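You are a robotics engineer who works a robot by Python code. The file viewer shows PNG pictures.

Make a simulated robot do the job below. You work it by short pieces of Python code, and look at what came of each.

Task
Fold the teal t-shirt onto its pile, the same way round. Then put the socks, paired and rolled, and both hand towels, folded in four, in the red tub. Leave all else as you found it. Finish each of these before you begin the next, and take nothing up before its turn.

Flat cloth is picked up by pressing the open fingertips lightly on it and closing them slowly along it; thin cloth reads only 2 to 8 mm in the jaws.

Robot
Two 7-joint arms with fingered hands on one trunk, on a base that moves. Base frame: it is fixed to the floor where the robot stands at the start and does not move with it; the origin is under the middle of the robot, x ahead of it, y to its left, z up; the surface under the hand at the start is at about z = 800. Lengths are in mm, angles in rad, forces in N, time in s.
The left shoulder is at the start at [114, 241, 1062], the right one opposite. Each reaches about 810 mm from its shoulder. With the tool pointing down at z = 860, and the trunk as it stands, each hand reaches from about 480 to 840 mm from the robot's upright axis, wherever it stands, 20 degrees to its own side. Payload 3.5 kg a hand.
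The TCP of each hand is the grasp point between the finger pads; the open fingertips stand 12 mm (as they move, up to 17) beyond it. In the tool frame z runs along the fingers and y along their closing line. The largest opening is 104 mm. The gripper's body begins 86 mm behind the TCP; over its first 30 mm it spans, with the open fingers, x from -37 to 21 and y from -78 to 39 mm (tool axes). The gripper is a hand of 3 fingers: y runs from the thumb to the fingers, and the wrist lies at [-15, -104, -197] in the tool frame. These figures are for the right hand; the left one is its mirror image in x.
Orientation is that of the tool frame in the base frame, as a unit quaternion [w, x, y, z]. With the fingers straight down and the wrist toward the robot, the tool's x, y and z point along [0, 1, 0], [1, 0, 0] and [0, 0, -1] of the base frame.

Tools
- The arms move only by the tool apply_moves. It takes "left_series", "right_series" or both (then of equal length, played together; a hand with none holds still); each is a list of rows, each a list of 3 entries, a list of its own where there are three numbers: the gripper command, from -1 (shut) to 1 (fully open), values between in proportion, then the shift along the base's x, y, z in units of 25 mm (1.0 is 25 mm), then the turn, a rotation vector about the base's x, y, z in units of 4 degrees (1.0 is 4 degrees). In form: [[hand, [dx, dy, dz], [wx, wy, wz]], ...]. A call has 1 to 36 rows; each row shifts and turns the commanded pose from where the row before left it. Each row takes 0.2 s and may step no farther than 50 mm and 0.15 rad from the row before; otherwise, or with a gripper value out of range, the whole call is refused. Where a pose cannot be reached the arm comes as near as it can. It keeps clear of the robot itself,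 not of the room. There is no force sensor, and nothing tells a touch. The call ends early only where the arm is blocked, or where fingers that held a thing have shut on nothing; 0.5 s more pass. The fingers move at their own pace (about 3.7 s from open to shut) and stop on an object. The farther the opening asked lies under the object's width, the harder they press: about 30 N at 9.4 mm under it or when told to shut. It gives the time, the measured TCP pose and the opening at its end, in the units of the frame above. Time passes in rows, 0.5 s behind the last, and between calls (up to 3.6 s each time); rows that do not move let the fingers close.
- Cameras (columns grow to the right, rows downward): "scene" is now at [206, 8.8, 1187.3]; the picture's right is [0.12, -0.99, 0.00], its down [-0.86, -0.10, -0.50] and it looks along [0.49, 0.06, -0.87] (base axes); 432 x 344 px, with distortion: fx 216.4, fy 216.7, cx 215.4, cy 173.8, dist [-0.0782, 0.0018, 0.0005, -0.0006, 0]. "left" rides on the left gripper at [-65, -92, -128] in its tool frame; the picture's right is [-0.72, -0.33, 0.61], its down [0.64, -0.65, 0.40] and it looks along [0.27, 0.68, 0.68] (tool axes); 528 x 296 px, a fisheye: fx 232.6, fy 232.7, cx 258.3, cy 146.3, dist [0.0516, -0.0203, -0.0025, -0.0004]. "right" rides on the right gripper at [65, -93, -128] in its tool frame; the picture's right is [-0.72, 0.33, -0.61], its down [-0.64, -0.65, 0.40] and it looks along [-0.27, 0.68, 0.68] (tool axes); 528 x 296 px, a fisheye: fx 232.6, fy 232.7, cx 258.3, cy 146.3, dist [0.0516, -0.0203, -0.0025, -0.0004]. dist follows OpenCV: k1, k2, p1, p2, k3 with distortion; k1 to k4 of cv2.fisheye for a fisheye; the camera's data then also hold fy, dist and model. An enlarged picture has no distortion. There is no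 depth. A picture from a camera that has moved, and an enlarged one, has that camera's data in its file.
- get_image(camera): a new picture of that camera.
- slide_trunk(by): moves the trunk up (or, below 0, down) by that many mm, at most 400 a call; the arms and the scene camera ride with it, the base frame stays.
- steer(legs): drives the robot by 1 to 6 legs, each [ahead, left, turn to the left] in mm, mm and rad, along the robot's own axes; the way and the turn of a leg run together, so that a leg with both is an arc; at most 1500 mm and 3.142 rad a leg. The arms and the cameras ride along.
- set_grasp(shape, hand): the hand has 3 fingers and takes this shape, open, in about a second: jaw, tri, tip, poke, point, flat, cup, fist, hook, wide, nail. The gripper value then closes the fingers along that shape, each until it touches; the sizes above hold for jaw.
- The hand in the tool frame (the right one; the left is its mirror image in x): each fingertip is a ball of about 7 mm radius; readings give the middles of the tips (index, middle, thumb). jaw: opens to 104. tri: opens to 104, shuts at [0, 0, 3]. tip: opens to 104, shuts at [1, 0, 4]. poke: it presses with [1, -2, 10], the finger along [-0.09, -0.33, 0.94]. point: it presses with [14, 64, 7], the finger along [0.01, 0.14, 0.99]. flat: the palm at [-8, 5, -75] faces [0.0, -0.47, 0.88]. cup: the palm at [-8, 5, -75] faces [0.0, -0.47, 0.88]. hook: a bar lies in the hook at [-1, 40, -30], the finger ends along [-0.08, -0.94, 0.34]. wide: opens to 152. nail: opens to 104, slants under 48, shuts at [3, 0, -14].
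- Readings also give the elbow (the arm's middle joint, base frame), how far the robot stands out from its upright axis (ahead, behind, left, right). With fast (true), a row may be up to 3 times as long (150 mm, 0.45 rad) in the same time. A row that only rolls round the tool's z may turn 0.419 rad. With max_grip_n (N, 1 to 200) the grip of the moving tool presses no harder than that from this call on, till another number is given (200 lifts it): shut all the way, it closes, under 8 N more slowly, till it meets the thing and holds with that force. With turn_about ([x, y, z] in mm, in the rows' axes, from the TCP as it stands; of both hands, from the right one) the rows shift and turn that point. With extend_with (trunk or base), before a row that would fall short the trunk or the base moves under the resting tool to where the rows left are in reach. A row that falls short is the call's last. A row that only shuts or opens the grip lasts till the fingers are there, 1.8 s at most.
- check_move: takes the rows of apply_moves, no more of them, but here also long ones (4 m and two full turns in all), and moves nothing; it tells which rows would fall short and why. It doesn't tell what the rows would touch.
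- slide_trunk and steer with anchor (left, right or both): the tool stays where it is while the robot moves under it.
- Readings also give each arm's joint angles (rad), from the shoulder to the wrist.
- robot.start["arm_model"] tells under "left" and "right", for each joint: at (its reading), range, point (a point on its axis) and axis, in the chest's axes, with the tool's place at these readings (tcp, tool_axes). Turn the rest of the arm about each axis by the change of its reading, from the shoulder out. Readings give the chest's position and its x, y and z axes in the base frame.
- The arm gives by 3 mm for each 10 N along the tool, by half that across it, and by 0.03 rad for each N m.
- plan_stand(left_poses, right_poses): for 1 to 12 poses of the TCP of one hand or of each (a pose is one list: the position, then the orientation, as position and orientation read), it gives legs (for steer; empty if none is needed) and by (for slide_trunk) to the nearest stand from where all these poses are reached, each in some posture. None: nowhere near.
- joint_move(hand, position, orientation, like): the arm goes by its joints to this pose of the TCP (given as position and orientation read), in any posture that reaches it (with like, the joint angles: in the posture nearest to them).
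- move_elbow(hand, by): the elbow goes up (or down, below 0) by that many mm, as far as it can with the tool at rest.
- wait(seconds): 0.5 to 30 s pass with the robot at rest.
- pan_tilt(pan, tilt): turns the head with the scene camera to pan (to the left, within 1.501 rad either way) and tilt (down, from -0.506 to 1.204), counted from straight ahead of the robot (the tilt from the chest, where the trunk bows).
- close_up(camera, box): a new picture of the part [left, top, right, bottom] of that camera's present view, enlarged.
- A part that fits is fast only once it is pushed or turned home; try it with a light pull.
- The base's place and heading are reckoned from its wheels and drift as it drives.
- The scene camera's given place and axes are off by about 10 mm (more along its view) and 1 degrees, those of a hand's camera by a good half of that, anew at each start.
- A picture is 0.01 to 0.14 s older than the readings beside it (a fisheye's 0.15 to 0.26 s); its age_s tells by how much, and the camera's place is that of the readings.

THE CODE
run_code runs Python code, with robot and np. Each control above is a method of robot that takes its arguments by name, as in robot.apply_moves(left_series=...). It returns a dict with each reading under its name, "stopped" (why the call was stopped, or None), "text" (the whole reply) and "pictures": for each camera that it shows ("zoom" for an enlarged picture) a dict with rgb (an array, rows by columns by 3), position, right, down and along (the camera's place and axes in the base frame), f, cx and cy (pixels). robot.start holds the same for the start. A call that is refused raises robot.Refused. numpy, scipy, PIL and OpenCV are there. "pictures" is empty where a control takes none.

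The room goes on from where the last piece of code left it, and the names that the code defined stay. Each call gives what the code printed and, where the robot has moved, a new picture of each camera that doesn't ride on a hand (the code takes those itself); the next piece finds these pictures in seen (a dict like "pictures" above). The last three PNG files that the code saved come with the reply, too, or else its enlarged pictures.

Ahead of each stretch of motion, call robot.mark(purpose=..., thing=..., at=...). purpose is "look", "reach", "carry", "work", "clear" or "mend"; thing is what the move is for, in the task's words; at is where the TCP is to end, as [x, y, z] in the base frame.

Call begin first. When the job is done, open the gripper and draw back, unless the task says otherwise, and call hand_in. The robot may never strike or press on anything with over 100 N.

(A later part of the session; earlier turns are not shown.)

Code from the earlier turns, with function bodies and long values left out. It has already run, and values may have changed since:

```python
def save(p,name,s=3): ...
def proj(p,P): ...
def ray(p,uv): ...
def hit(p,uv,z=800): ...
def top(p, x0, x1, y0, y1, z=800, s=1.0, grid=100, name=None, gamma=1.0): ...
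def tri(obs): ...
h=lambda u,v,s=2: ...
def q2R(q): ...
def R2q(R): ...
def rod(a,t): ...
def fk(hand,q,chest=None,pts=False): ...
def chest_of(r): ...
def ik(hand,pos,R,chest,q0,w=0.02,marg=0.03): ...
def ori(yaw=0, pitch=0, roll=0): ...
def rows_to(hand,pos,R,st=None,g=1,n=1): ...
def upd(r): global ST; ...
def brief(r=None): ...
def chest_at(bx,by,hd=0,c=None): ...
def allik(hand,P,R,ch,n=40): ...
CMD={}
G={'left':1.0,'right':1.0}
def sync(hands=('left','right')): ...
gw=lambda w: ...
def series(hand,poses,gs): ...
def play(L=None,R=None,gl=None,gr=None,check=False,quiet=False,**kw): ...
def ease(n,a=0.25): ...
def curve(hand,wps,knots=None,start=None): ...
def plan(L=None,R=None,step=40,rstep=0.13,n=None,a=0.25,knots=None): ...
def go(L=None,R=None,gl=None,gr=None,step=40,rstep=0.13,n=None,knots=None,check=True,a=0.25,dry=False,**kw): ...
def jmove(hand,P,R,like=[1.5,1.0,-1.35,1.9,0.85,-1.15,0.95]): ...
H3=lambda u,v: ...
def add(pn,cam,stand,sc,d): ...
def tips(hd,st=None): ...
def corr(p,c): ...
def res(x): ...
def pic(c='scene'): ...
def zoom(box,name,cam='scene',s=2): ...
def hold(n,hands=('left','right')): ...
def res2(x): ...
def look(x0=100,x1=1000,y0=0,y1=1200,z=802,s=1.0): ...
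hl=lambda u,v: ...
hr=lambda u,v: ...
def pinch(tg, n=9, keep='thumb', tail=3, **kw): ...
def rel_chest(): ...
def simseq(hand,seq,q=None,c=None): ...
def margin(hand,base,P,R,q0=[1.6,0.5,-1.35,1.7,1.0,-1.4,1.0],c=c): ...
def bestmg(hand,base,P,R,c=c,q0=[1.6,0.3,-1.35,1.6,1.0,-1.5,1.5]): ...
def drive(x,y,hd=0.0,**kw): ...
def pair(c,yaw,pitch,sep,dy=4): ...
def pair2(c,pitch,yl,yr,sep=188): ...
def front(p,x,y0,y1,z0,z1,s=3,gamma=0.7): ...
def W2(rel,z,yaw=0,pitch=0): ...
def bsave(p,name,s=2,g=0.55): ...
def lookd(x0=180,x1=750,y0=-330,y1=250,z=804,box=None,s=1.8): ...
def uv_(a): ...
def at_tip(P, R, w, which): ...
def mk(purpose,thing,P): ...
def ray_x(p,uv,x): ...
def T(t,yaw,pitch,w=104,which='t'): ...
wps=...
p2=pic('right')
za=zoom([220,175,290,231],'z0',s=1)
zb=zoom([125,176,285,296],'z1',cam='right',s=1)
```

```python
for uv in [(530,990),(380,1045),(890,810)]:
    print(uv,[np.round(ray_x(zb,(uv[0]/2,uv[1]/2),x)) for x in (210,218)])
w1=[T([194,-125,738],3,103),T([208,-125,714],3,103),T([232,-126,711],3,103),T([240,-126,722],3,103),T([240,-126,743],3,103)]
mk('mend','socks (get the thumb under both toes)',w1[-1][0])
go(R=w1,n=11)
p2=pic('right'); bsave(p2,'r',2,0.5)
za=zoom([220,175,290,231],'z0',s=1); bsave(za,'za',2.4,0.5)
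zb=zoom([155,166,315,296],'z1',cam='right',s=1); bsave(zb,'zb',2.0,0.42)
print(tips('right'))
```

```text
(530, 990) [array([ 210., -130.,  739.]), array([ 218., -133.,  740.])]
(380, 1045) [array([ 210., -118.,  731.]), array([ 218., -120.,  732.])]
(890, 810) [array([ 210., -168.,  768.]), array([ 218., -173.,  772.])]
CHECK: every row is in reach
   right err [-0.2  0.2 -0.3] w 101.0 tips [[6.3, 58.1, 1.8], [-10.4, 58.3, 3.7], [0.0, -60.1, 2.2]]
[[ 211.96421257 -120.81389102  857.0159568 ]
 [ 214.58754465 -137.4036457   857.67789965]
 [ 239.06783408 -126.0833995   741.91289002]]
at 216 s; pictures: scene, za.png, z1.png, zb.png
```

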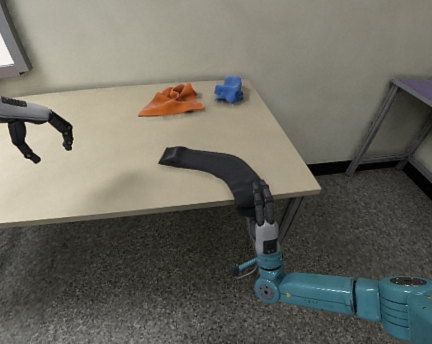

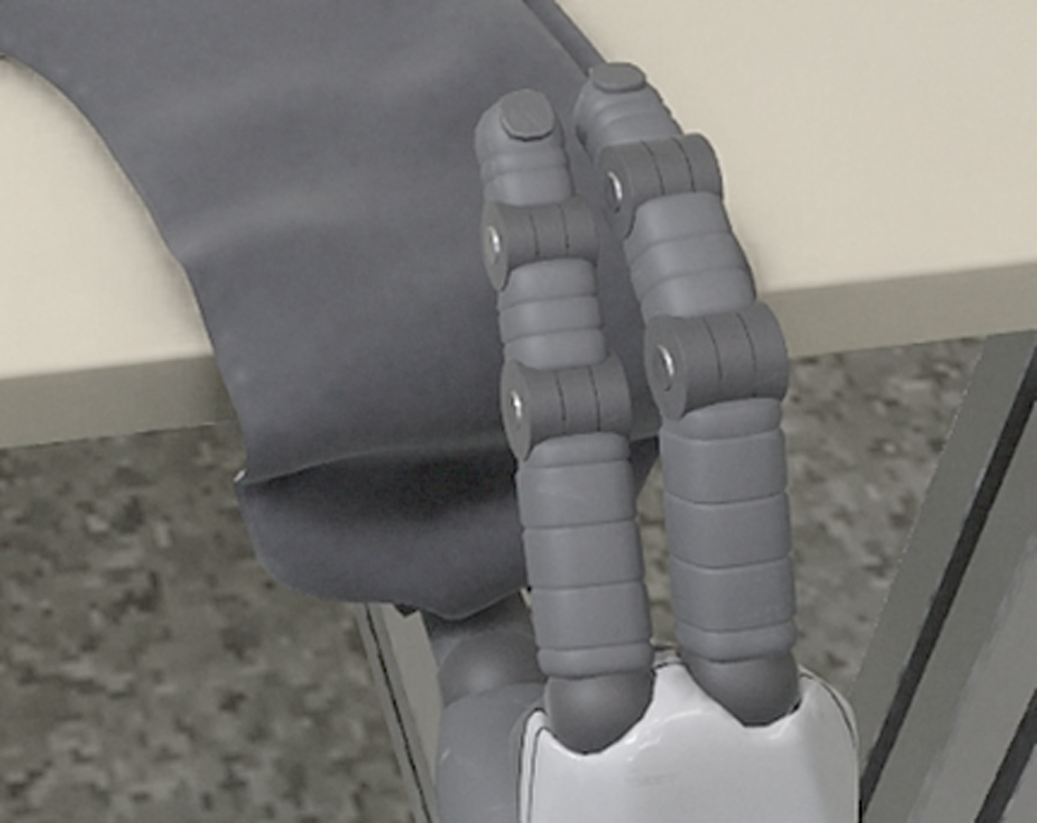

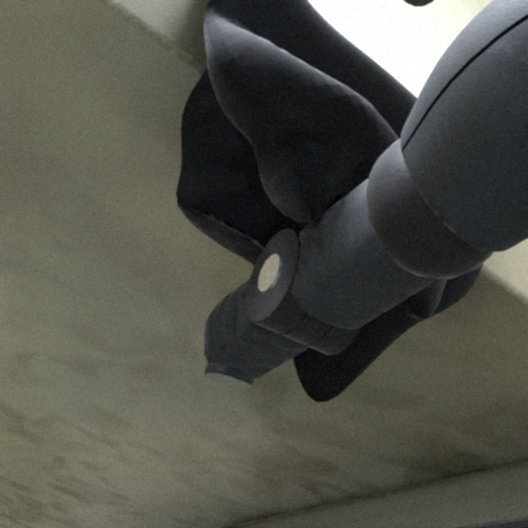

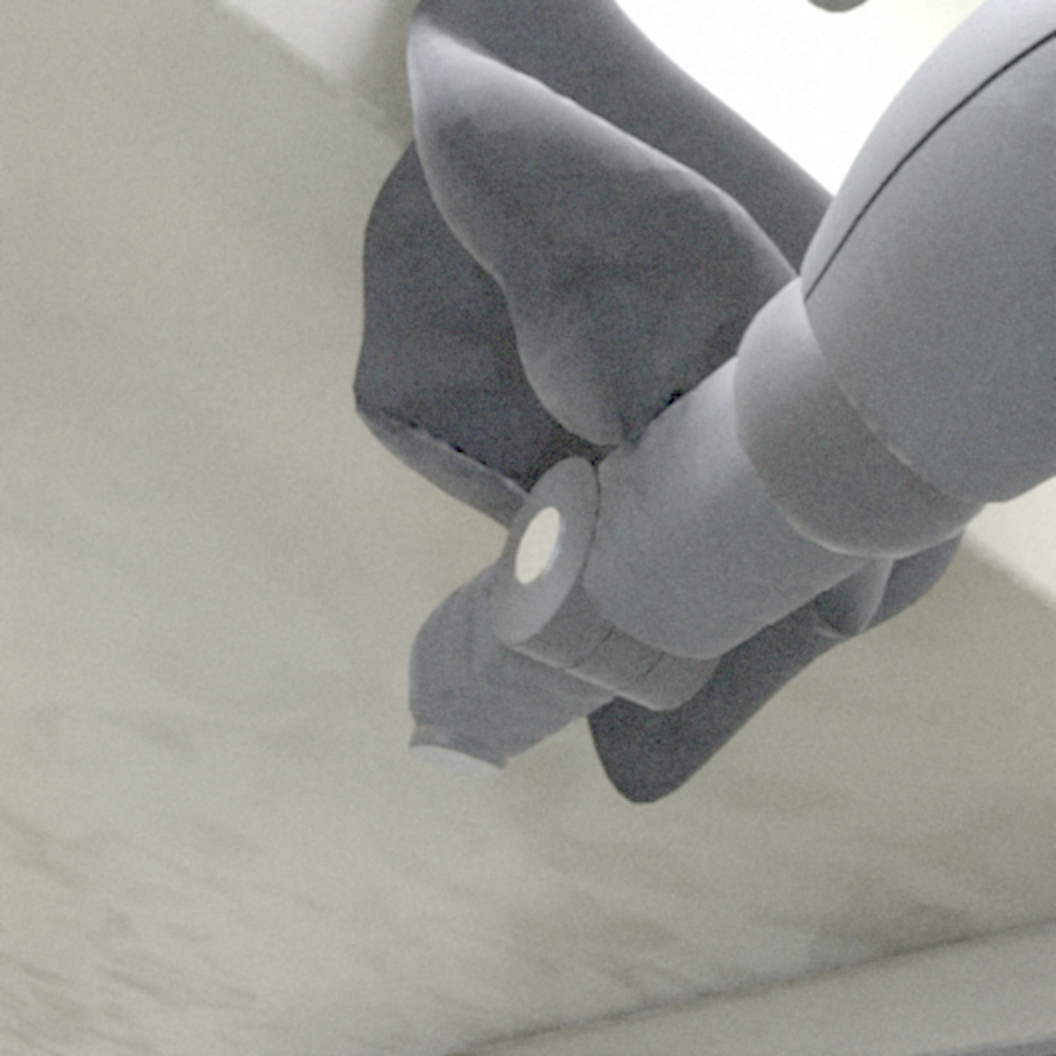

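```python
w2=[T([228,-127,752],3,104),T([211,-127,762],3,104),T([203,-127,776],3,102)]
mk('mend','socks (get the thumb under both toes)',w2[-1][0])
go(R=w2,n=8)
p2=pic('right'); bsave(p2,'r',2,0.5)
za=zoom([220,175,290,231],'z0',s=1); bsave(za,'za',2.4,0.5)
zb=zoom([155,166,315,296],'z1',cam='right',s=1); bsave(zb,'zb',2.0,0.42)
print(tips('right'))
```

```text
CHECK: every row is in reach
   right err [-0.1 -1.  -0.2] w 101.0 tips [[6.3, 58.1, 1.8], [-10.4, 58.3, 3.7], [0.0, -60.1, 2.2]]
[[ 176.98615001 -123.00698841  890.60425863]
 [ 179.62294122 -139.59721585  891.19728941]
 [ 202.22684085 -128.08774982  775.06992005]]
at 218 s; pictures: scene, za.png, z1.png, zb.png
```

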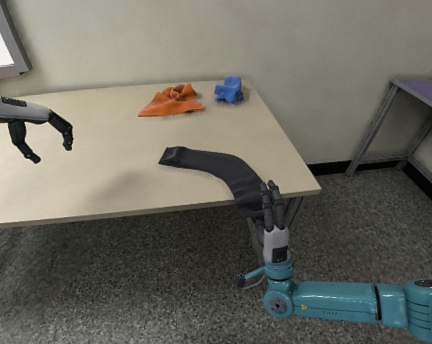

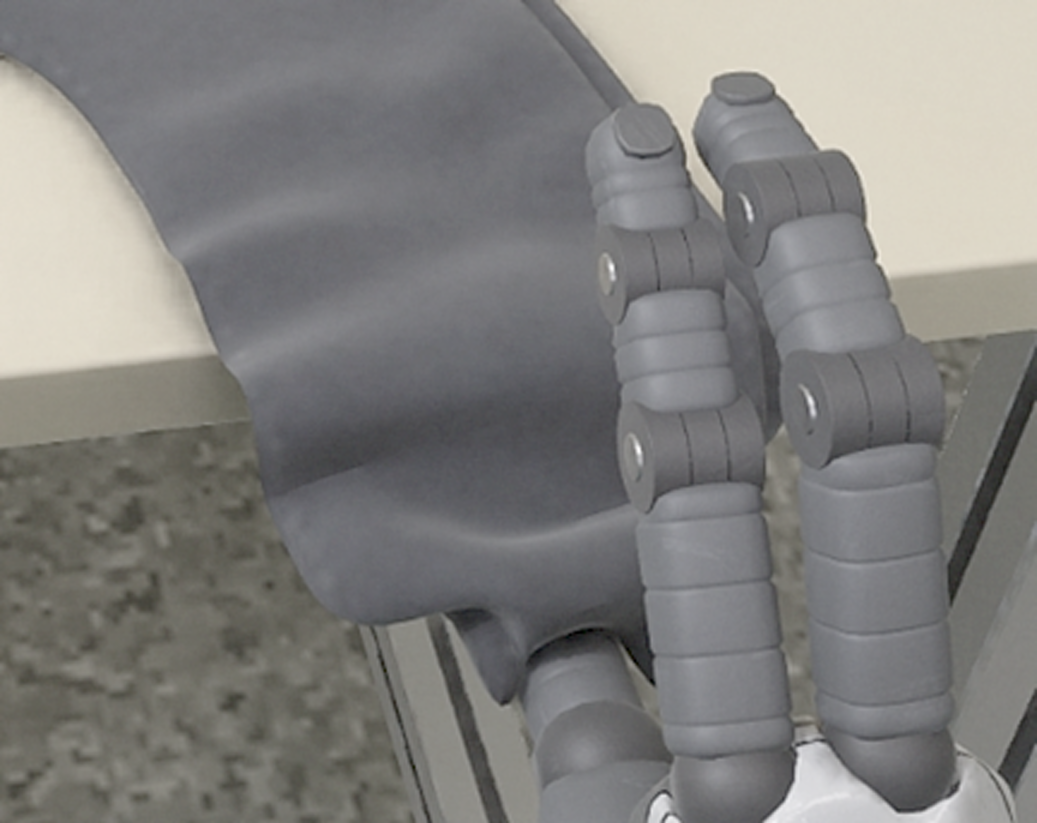

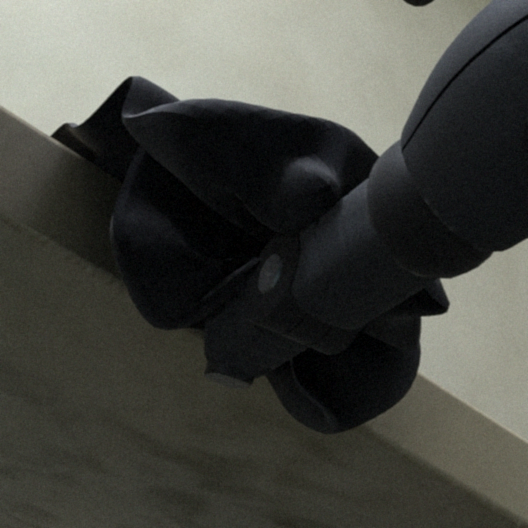

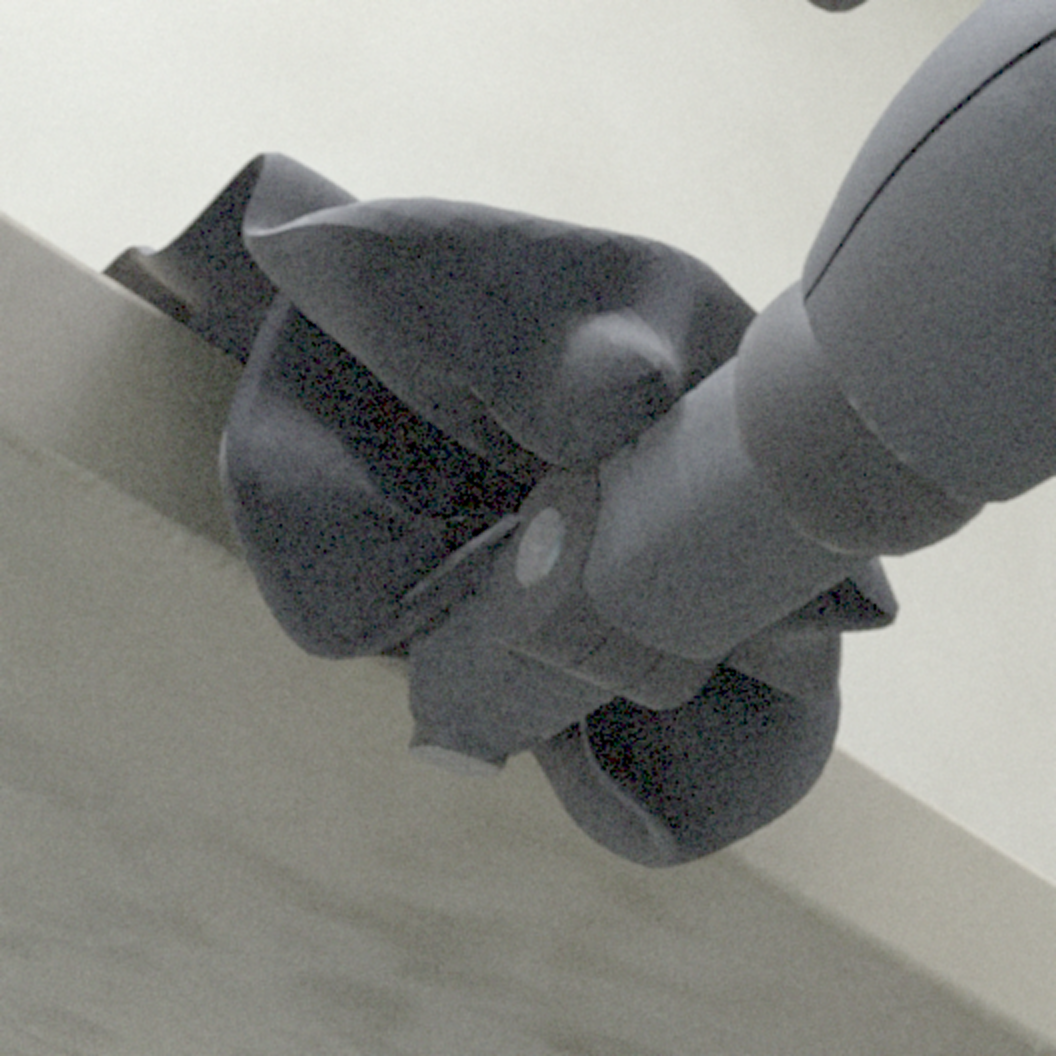

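```python
print(G, [gw(w) for w in (0,10,52,104)])
def rows(**kw):
    # kw: hand=(poses,grips)
    ser={}
    for hnd,(poses,grips) in kw.items():
        P0,R0=CMD[hnd]; s=[]
        for (P,R),g in zip(poses,grips):
            s.append([float(np.clip(g,-1,1)),[float(v) for v in (np.array(P)-P0)/25],[float(v) for v in np.degrees((R*R0.inv()).as_rotvec())/4]])
            P0,R0=np.array(P,float),R
        ser[hnd+'_series']=s
    return ser
def run(check=True,extra={},**kw):
    ser=rows(**kw)
    if check:
        c=robot.check_move(**ser); t=c['text']
        if 'every row is in reach' not in t: print(t[:600]); raise RuntimeError('out of reach')
    r=robot.apply_moves(**ser,**extra); upd(r)
    for hnd,(poses,grips) in kw.items():
        CMD[hnd]=(np.array(poses[-1][0],float),poses[-1][1]); G[hnd]=float(np.clip(grips[-1],-1,1))
        print('  ',hnd,'err',np.round(np.array(r[hnd+'_position'])-CMD[hnd][0],1),'w',r[hnd+'_grip_width'],r[hnd+'_fingertips'],r['stopped'])
    return r
n=19
poses=[];gr=[]
for i in range(1,n+1):
    s=i/n; w=104*(1-s)
    poses.append(T([203+2*s,-127,776+6*s],3,102-20*s,max(w,6))); gr.append(gw(w))
poses+= [poses[-1]]*2; gr+=[-1,-1]
mk('reach','socks (toe ends)',poses[-1][0])
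r=run(right=(poses,gr))
p2=pic('right'); bsave(p2,'r',2,0.5)
za=zoom([220,175,290,231],'z0',s=1); bsave(za,'za',2.4,0.5)
zb=zoom([165,110,325,240],'z1',cam='right',s=1); bsave(zb,'zb',2.0,0.42)
print(tips('right'))
```

```text
{'left': 0.0, 'right': 1.0} [-1.0, -0.8076923076923077, 0.0, 1.0]
   right err [-0.8 -0.4 -0.8] w 0.0 [[7.4, 4.2, 4.3], [-12.1, 4.1, 4.2], [0.7, -12.8, 2.2]] None
[[ 207.15650465 -119.86545484  795.56977401]
 [ 208.00361439 -139.34748787  795.51691704]
 [ 203.12104954 -126.80023706  779.01912757]]
at 222 s; pictures: scene, za.png, z1.png, zb.png
```

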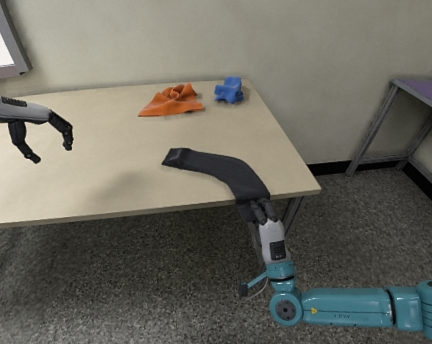

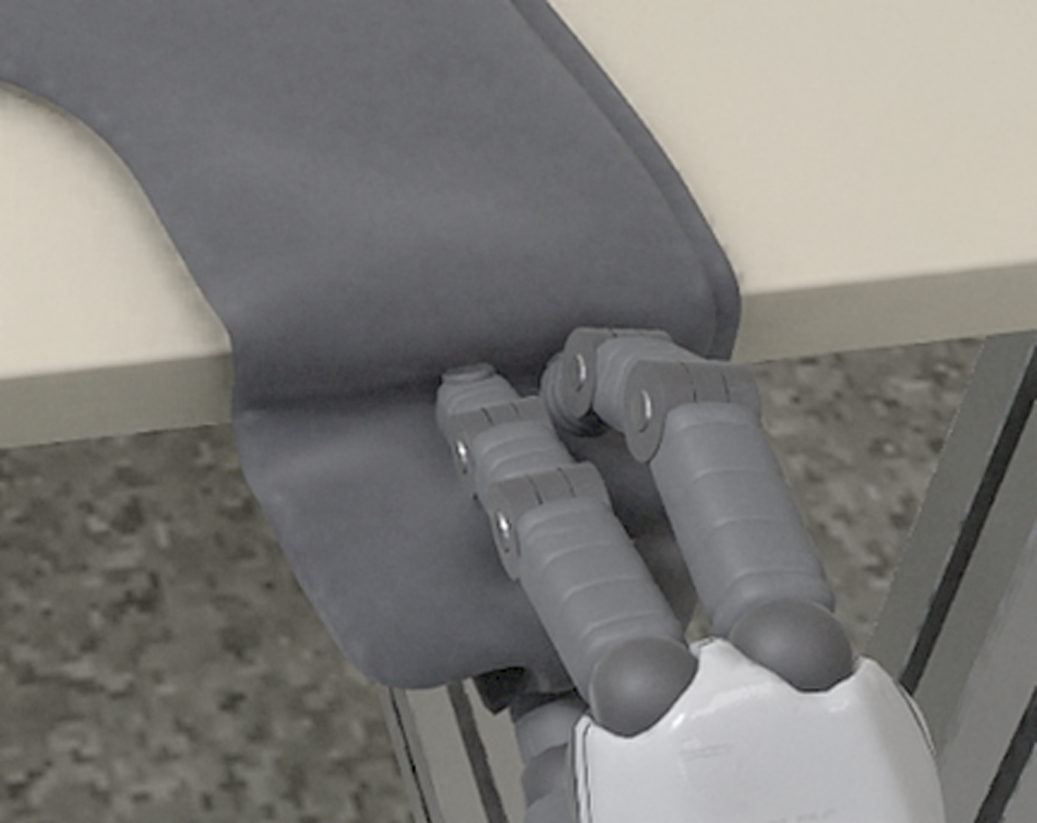

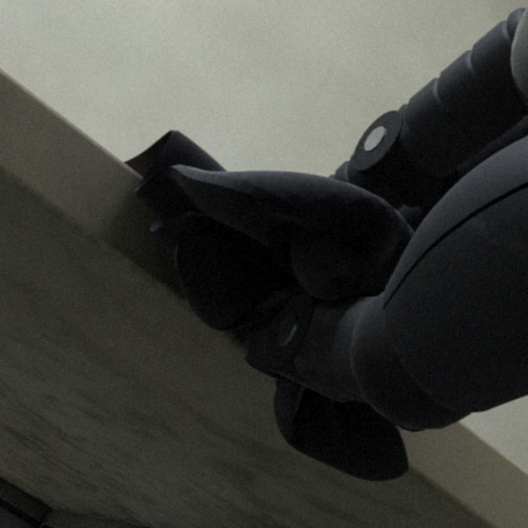

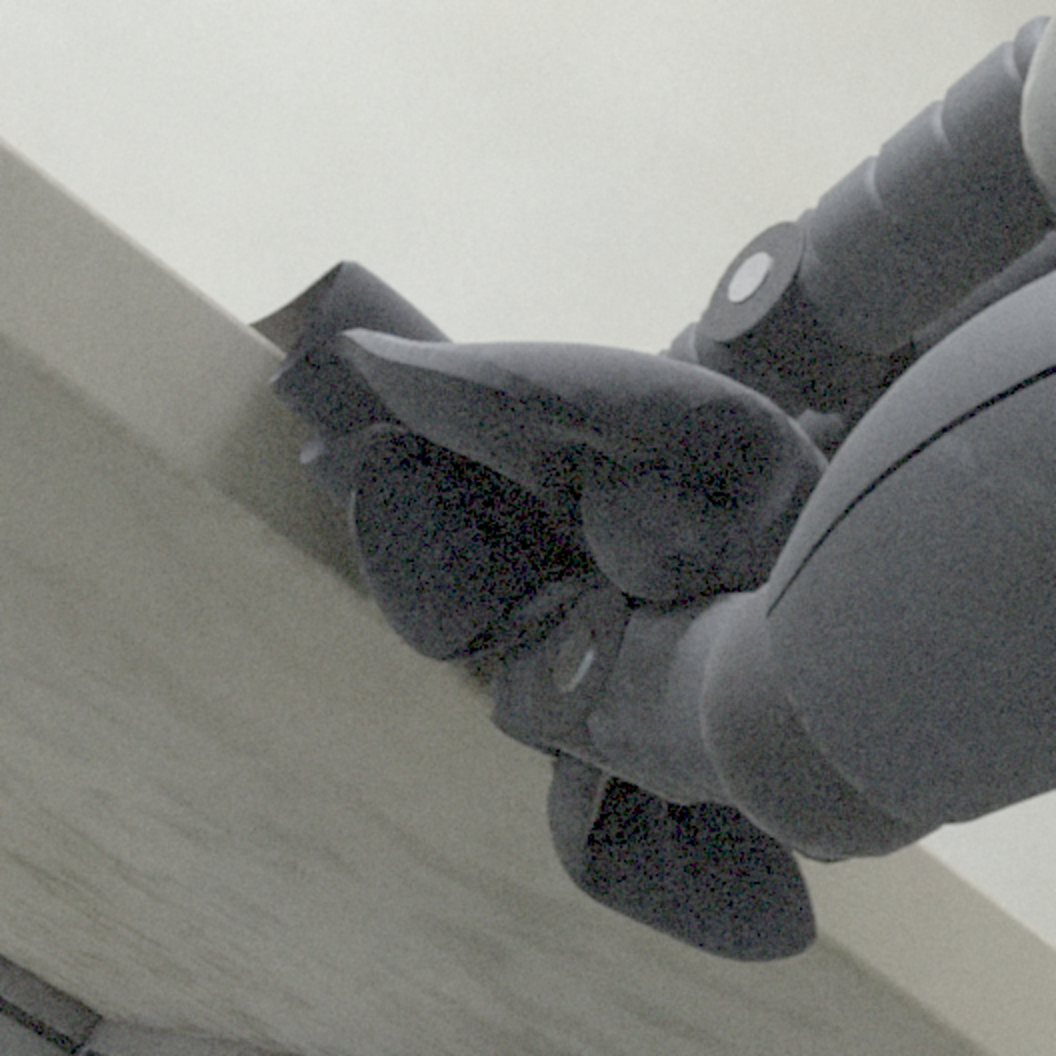

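```python
p=pic('scene'); top(p,150,550,-250,150,804,2.5,50,'t',0.6)
def F(t,yaw,pitch,w=3): return T(t,yaw,pitch,w,'f')
print(tips('right'))
wf=[F([207,-128,815],5,66),F([214,-127,828],8,35),F([226,-124,831],12,0),F([238,-121,826],15,-28),F([245,-119,820],17,-50)]
for P,R in wf: print(np.round(P))
go(R=wf,n=22,dry=True)
```

```text
[[ 207.15650465 -119.86545484  795.56977401]
 [ 208.00361439 -139.34748787  795.51691704]
 [ 203.12104954 -126.80023706  779.01912757]]
[ 200. -129.  809.]
[ 205. -128.  826.]
[ 218. -126.  835.]
[ 232. -122.  833.]
[ 242. -120.  829.]
CHECK: every row is in reach
at 222 s; pictures: scene, t.png
```

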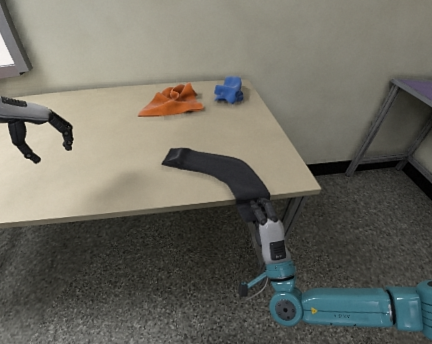

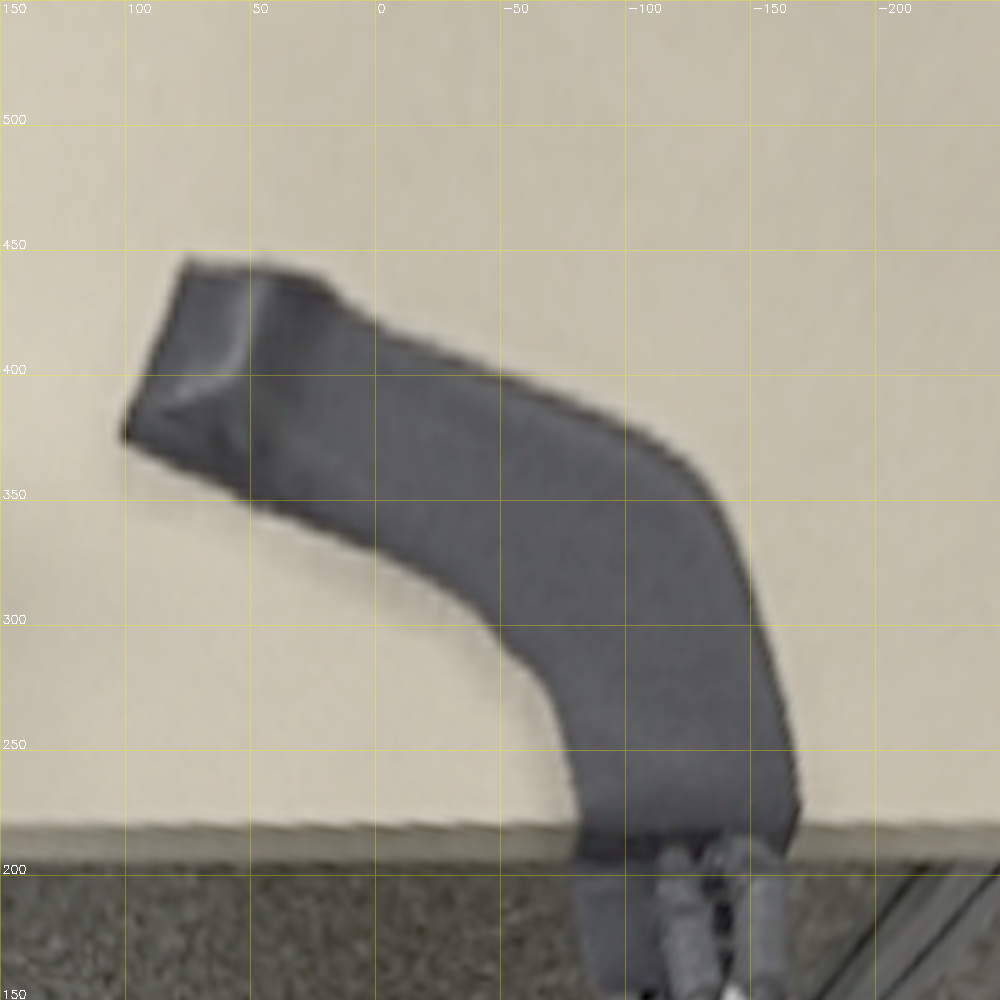

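```python
wf=[F([204,-128,816],5,66),F([209,-128,830],8,35),F([220,-126,834],11,0),F([231,-123,828],14,-28),F([239,-121,821],16,-50)]
mk('work','socks (roll: first turn)',wf[-1][0])
go(R=wf,n=20)
def lk(box=[205,150,295,222],rb=[150,80,350,280]):
    global za,zb
    za=zoom(box,'z0',s=1); zb=zoom(rb,'z1',cam='right',s=1)
    bsave(za,'za',2.4,0.5); bsave(zb,'zb',2.0,0.45)
    p=pic('scene'); top(p,150,550,-250,150,804,2.5,50,'t',0.6)
lk(); print(tips('right')); brief()
```

```text
CHECK: every row is in reach
   right err [-0.9 -0.1 -0.2] w 0.0 tips [[6.1, 2.5, 4.2], [-10.4, 1.0, 3.0], [0.5, -14.0, 3.6]]
[[ 232.35150783 -116.3914591   825.08535115]
 [ 236.97051906 -132.23485094  826.98052148]
 [ 224.14073364 -124.6747764   838.04451168]]
t 227.2 stopped None base [-334.3, 38.9, 0.002] chest [-240.8, 39.5, 1067.3] trunk [-161.0, 593.0]
  left [306.1, 325.1, 929.6] [-0.002, 0.953, 0.302, -0.001] w 50.5 q [1.77, 0.866, -1.22, 1.26, 1.782, -1.297, -0.583] elb [-3.0, 491.0, 1057.0]
  right [235.6, -121.8, 829.7] [-0.252, 0.543, 0.727, -0.336] w 0.0 q [1.679, 0.237, -1.295, 0.874, 1.37, -1.861, 0.326] elb [74.0, -247.0, 1022.0]
at 227 s; pictures: scene, za.png, zb.png, t.png
```

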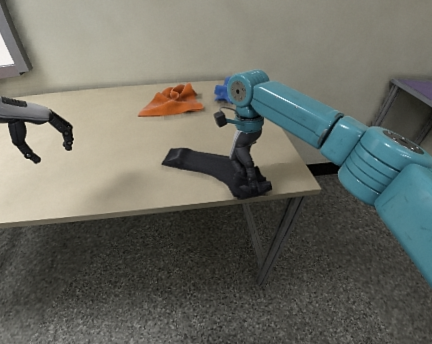

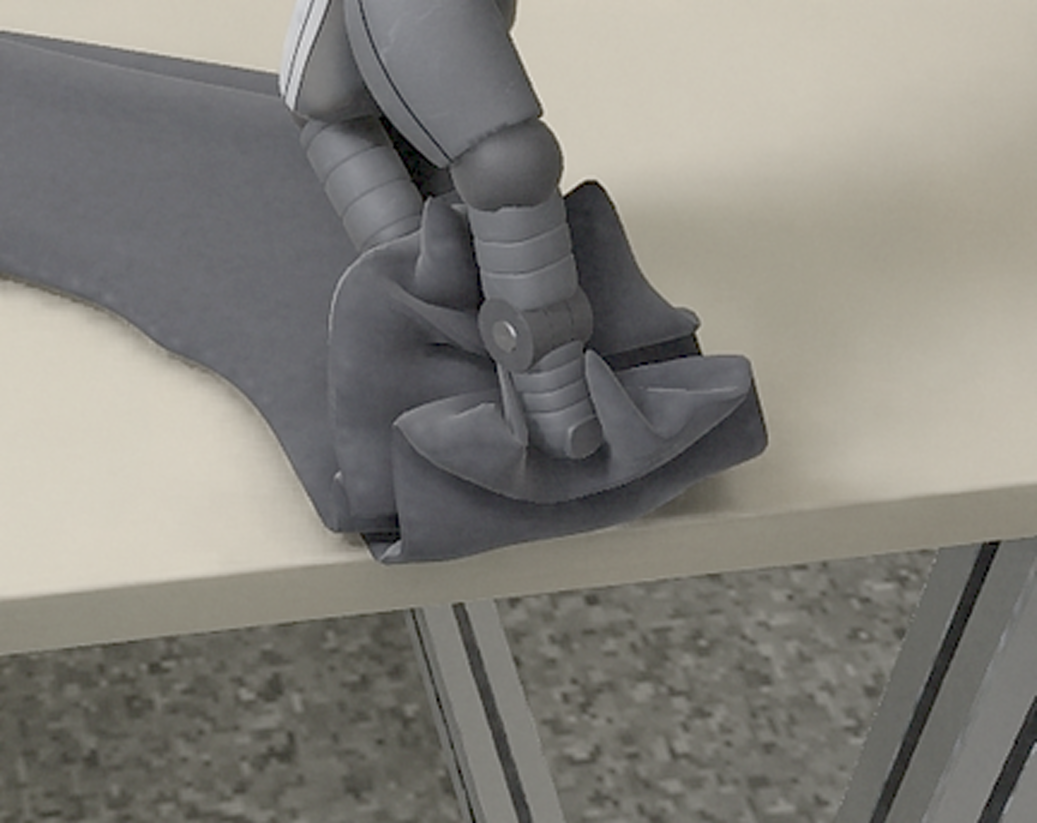

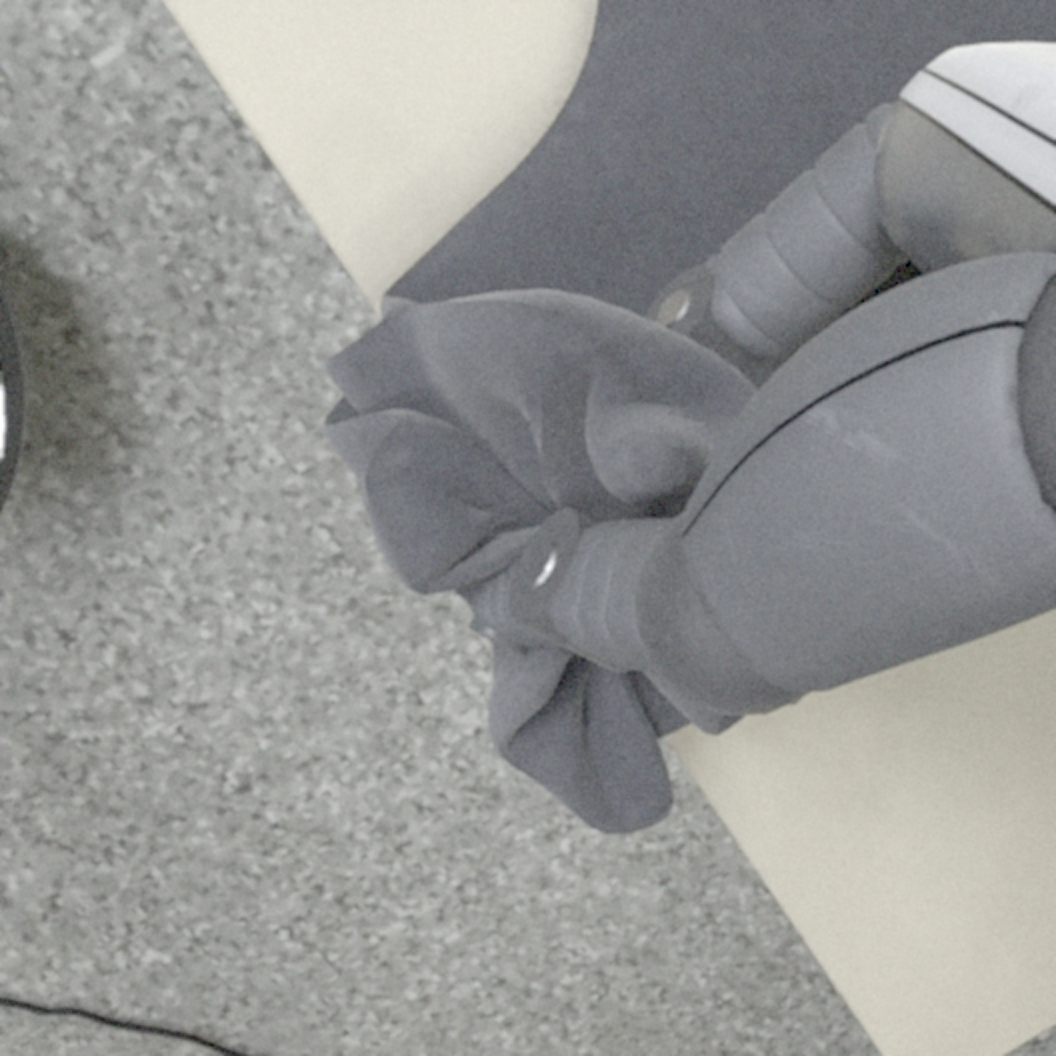

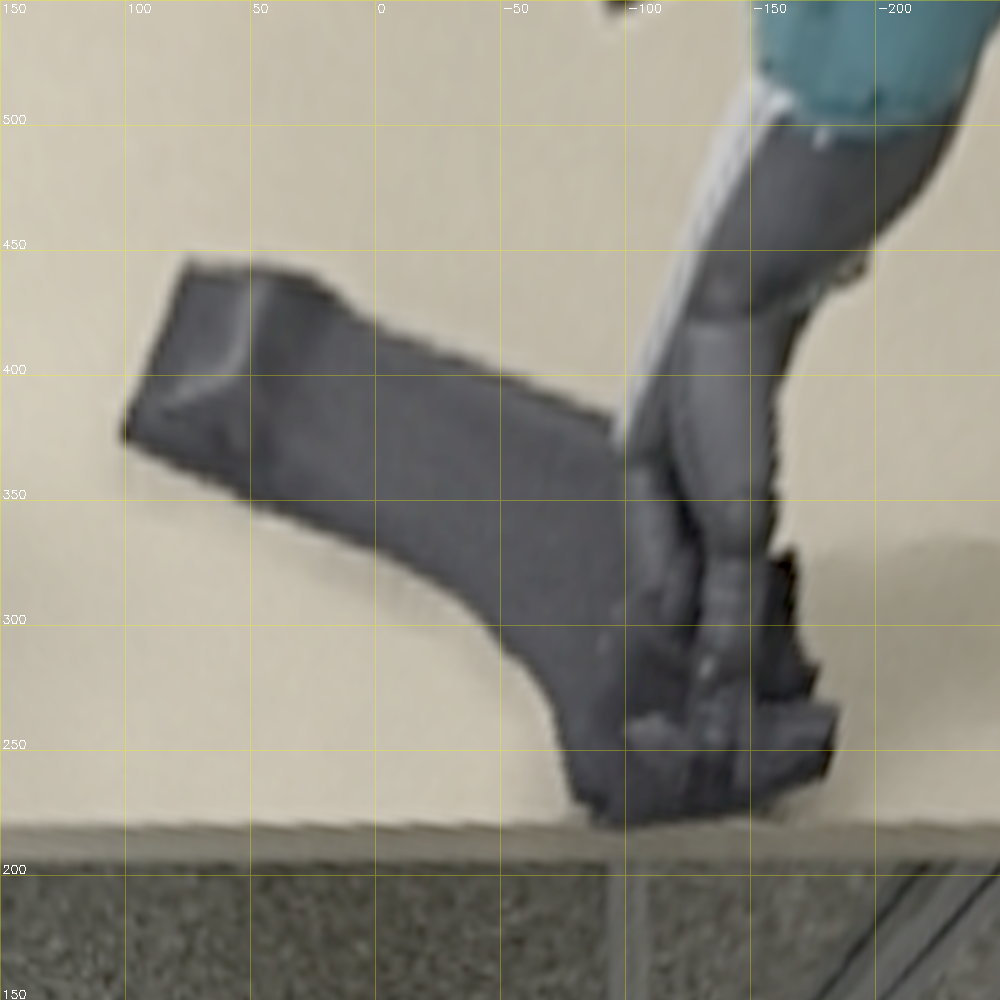

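```python
def seq(hand,keys,n,grip=None):
    # keys: list of (tip xyz, yaw, pitch, w, which); smooth interpolation of TCP poses and width
    from scipy.interpolate import PchipInterpolator
    from scipy.spatial.transform import Rotation as Rr, Slerp
    Ps=[CMD[hand][0]];Rs=[CMD[hand][1]];Ws=[(G[hand]+1)*52]
    for t,yaw,pitch,w,wh in keys:
        P,R=T(t,yaw,pitch,max(w,2),wh) if wh in 'tf' else (np.array(t,float),ori(yaw,pitch,0))
        Ps.append(P);Rs.append(R);Ws.append(w)
    if np.isscalar(n): n=[n]*len(keys)
    k=np.concatenate([[0],np.cumsum(n)]); ts=np.arange(1,k[-1]+1)
    pp=PchipInterpolator(k,np.array(Ps))(ts); ww=np.interp(ts,k,Ws)
    R0=Rs[0]; rv=np.array([(R*R0.inv()).as_rotvec() for R in Rs]); rr=PchipInterpolator(k,rv)(ts)
    return [(pp[i],Rr.from_rotvec(rr[i])*R0) for i in range(len(ts))],[gw(w) for w in ww]
mk('work','socks (roll: first turn)',[260,-116,828])
r=run(right=seq('right',[([260,-116,819],16,-46,0,'f')],4))
mk('clear','socks',[305,-104,845])
r=run(right=seq('right',[([261,-116,819],16,-44,20,'f'),([285,-110,819],16,-38,30,'f'),([315,-101,822],17,-28,40,'f'),([335,-95,850],18,-15,50,'f')],[4,3,3,3]))
lk([200,140,300,220],[130,60,350,280]); print(tips('right'))
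```

```text
right err [-0.4 -0.3 -0.4] w 0.0 [[6.1, 2.5, 4.2], [-10.4, 1.0, 3.0], [0.5, -14.0, 3.6]] None
   right err [-0.7 -0.5 -0.2] w 48.2 [[6.8, 32.3, 3.8], [-10.5, 31.3, 3.9], [-0.5, -32.6, 3.5]] None
[[ 332.49317654  -89.05121656  849.72418494]
 [ 336.86127968 -105.81992995  849.8971763 ]
 [ 275.11305575 -115.22297862  866.69329242]]
at 232 s; pictures: scene, za.png, zb.png, t.png
```

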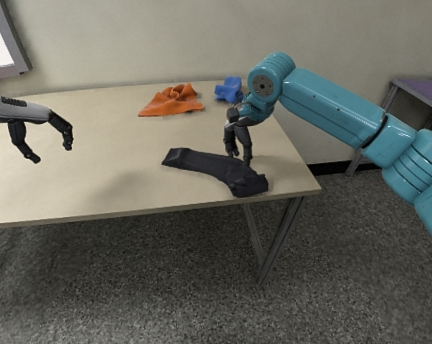

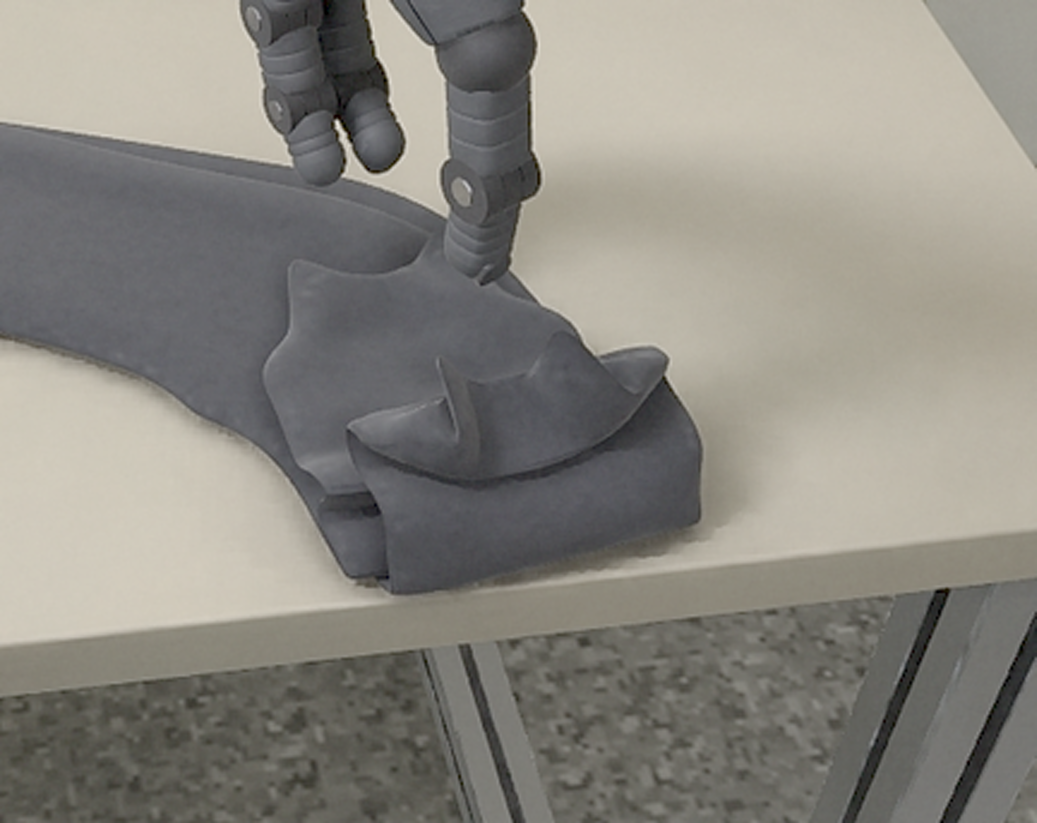

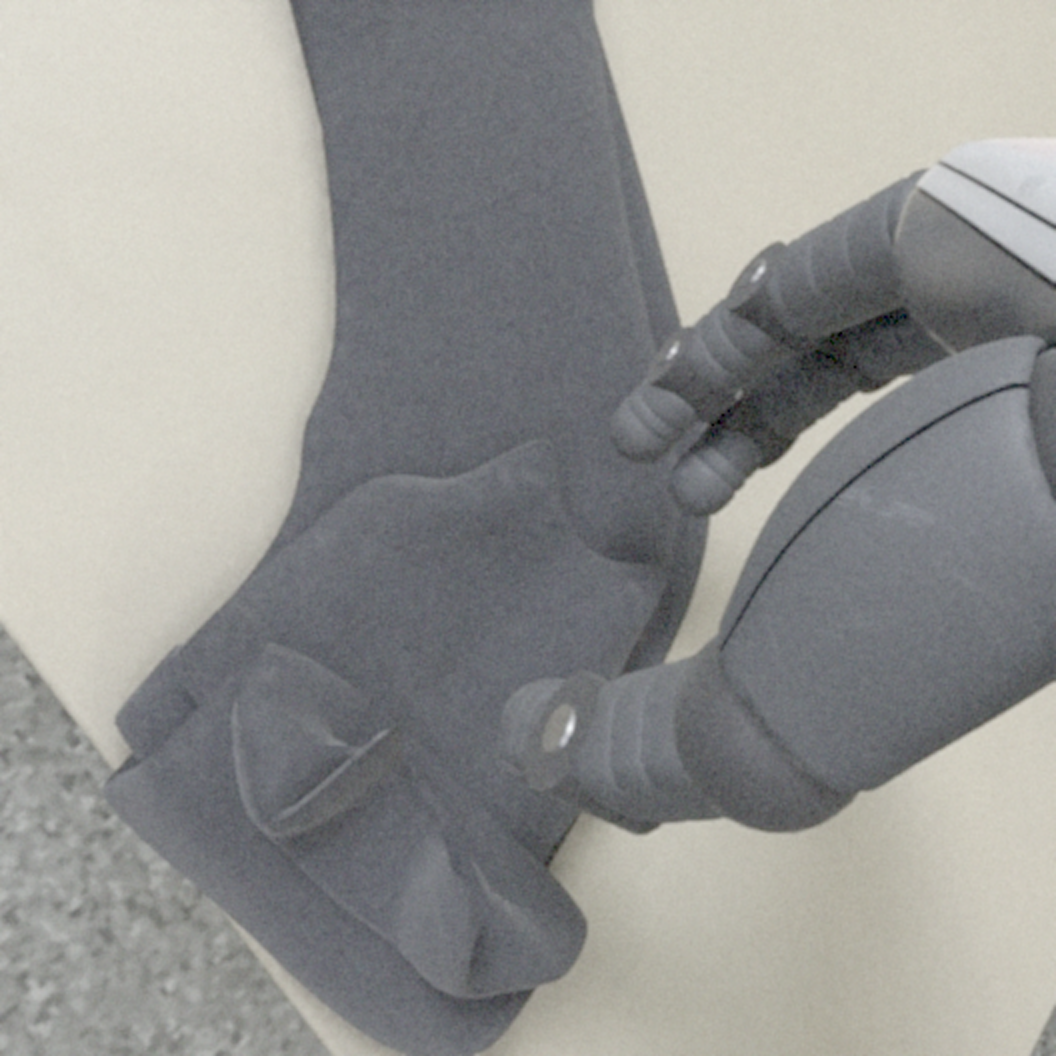

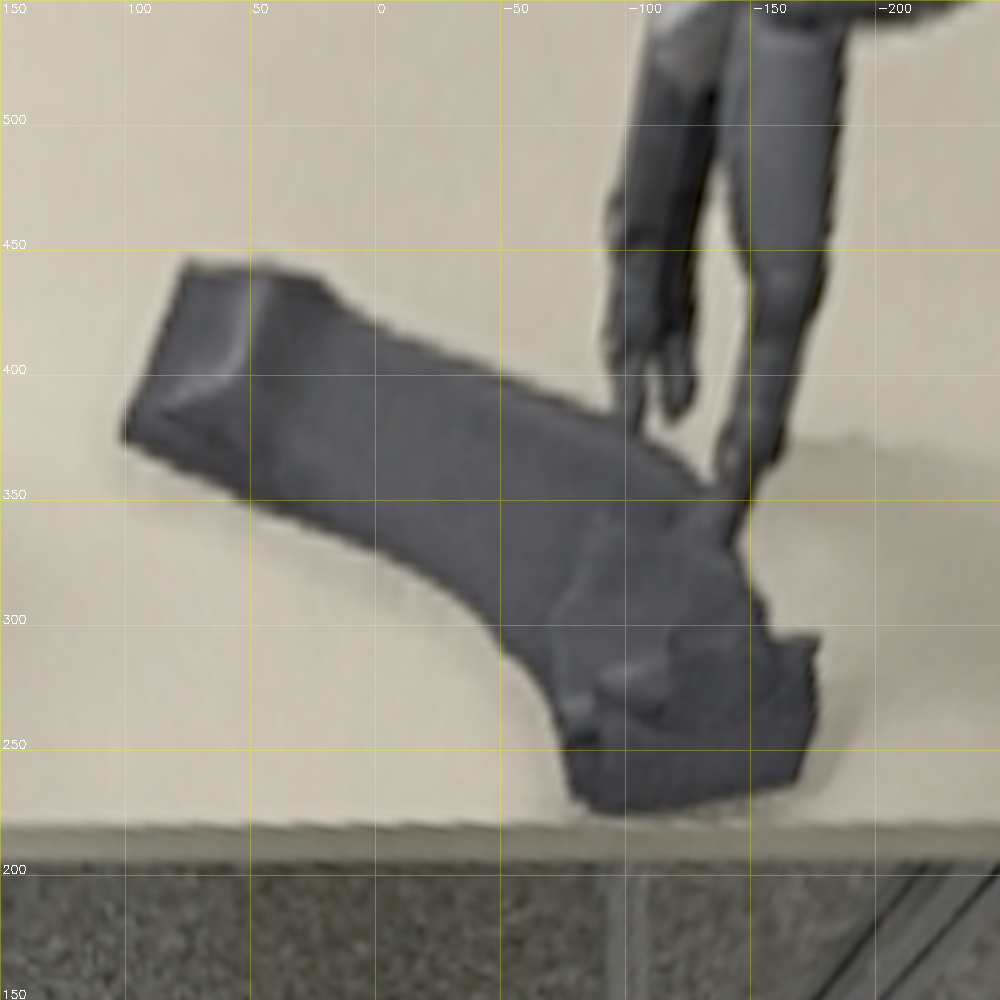

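```python
pin=np.array([282,-109.]); yw=16
mk('reach','socks (roll: second turn)',[245,-120,815])
r=run(right=seq('right',[([292,-106,852],yw,0,64,'f'),([*pin,832],yw,7,66,'f'),([*pin,815.5],yw,6.5,66,'f')],[4,2,3]))
print(tips('right'))
lk([200,140,300,220],[130,60,350,280])
```

```text
right err [-0.8 -0.6  0.1] w 65.5 [[5.2, 39.7, 4.0], [-10.9, 39.6, 4.3], [-0.1, -39.8, 2.8]] None
[[ 279.46087674 -104.57466984  815.31603045]
 [ 283.89034173 -120.05492948  815.0893118 ]
 [ 204.99008678 -131.76844031  807.29229749]]
at 234 s; pictures: scene, za.png, zb.png, t.png
```

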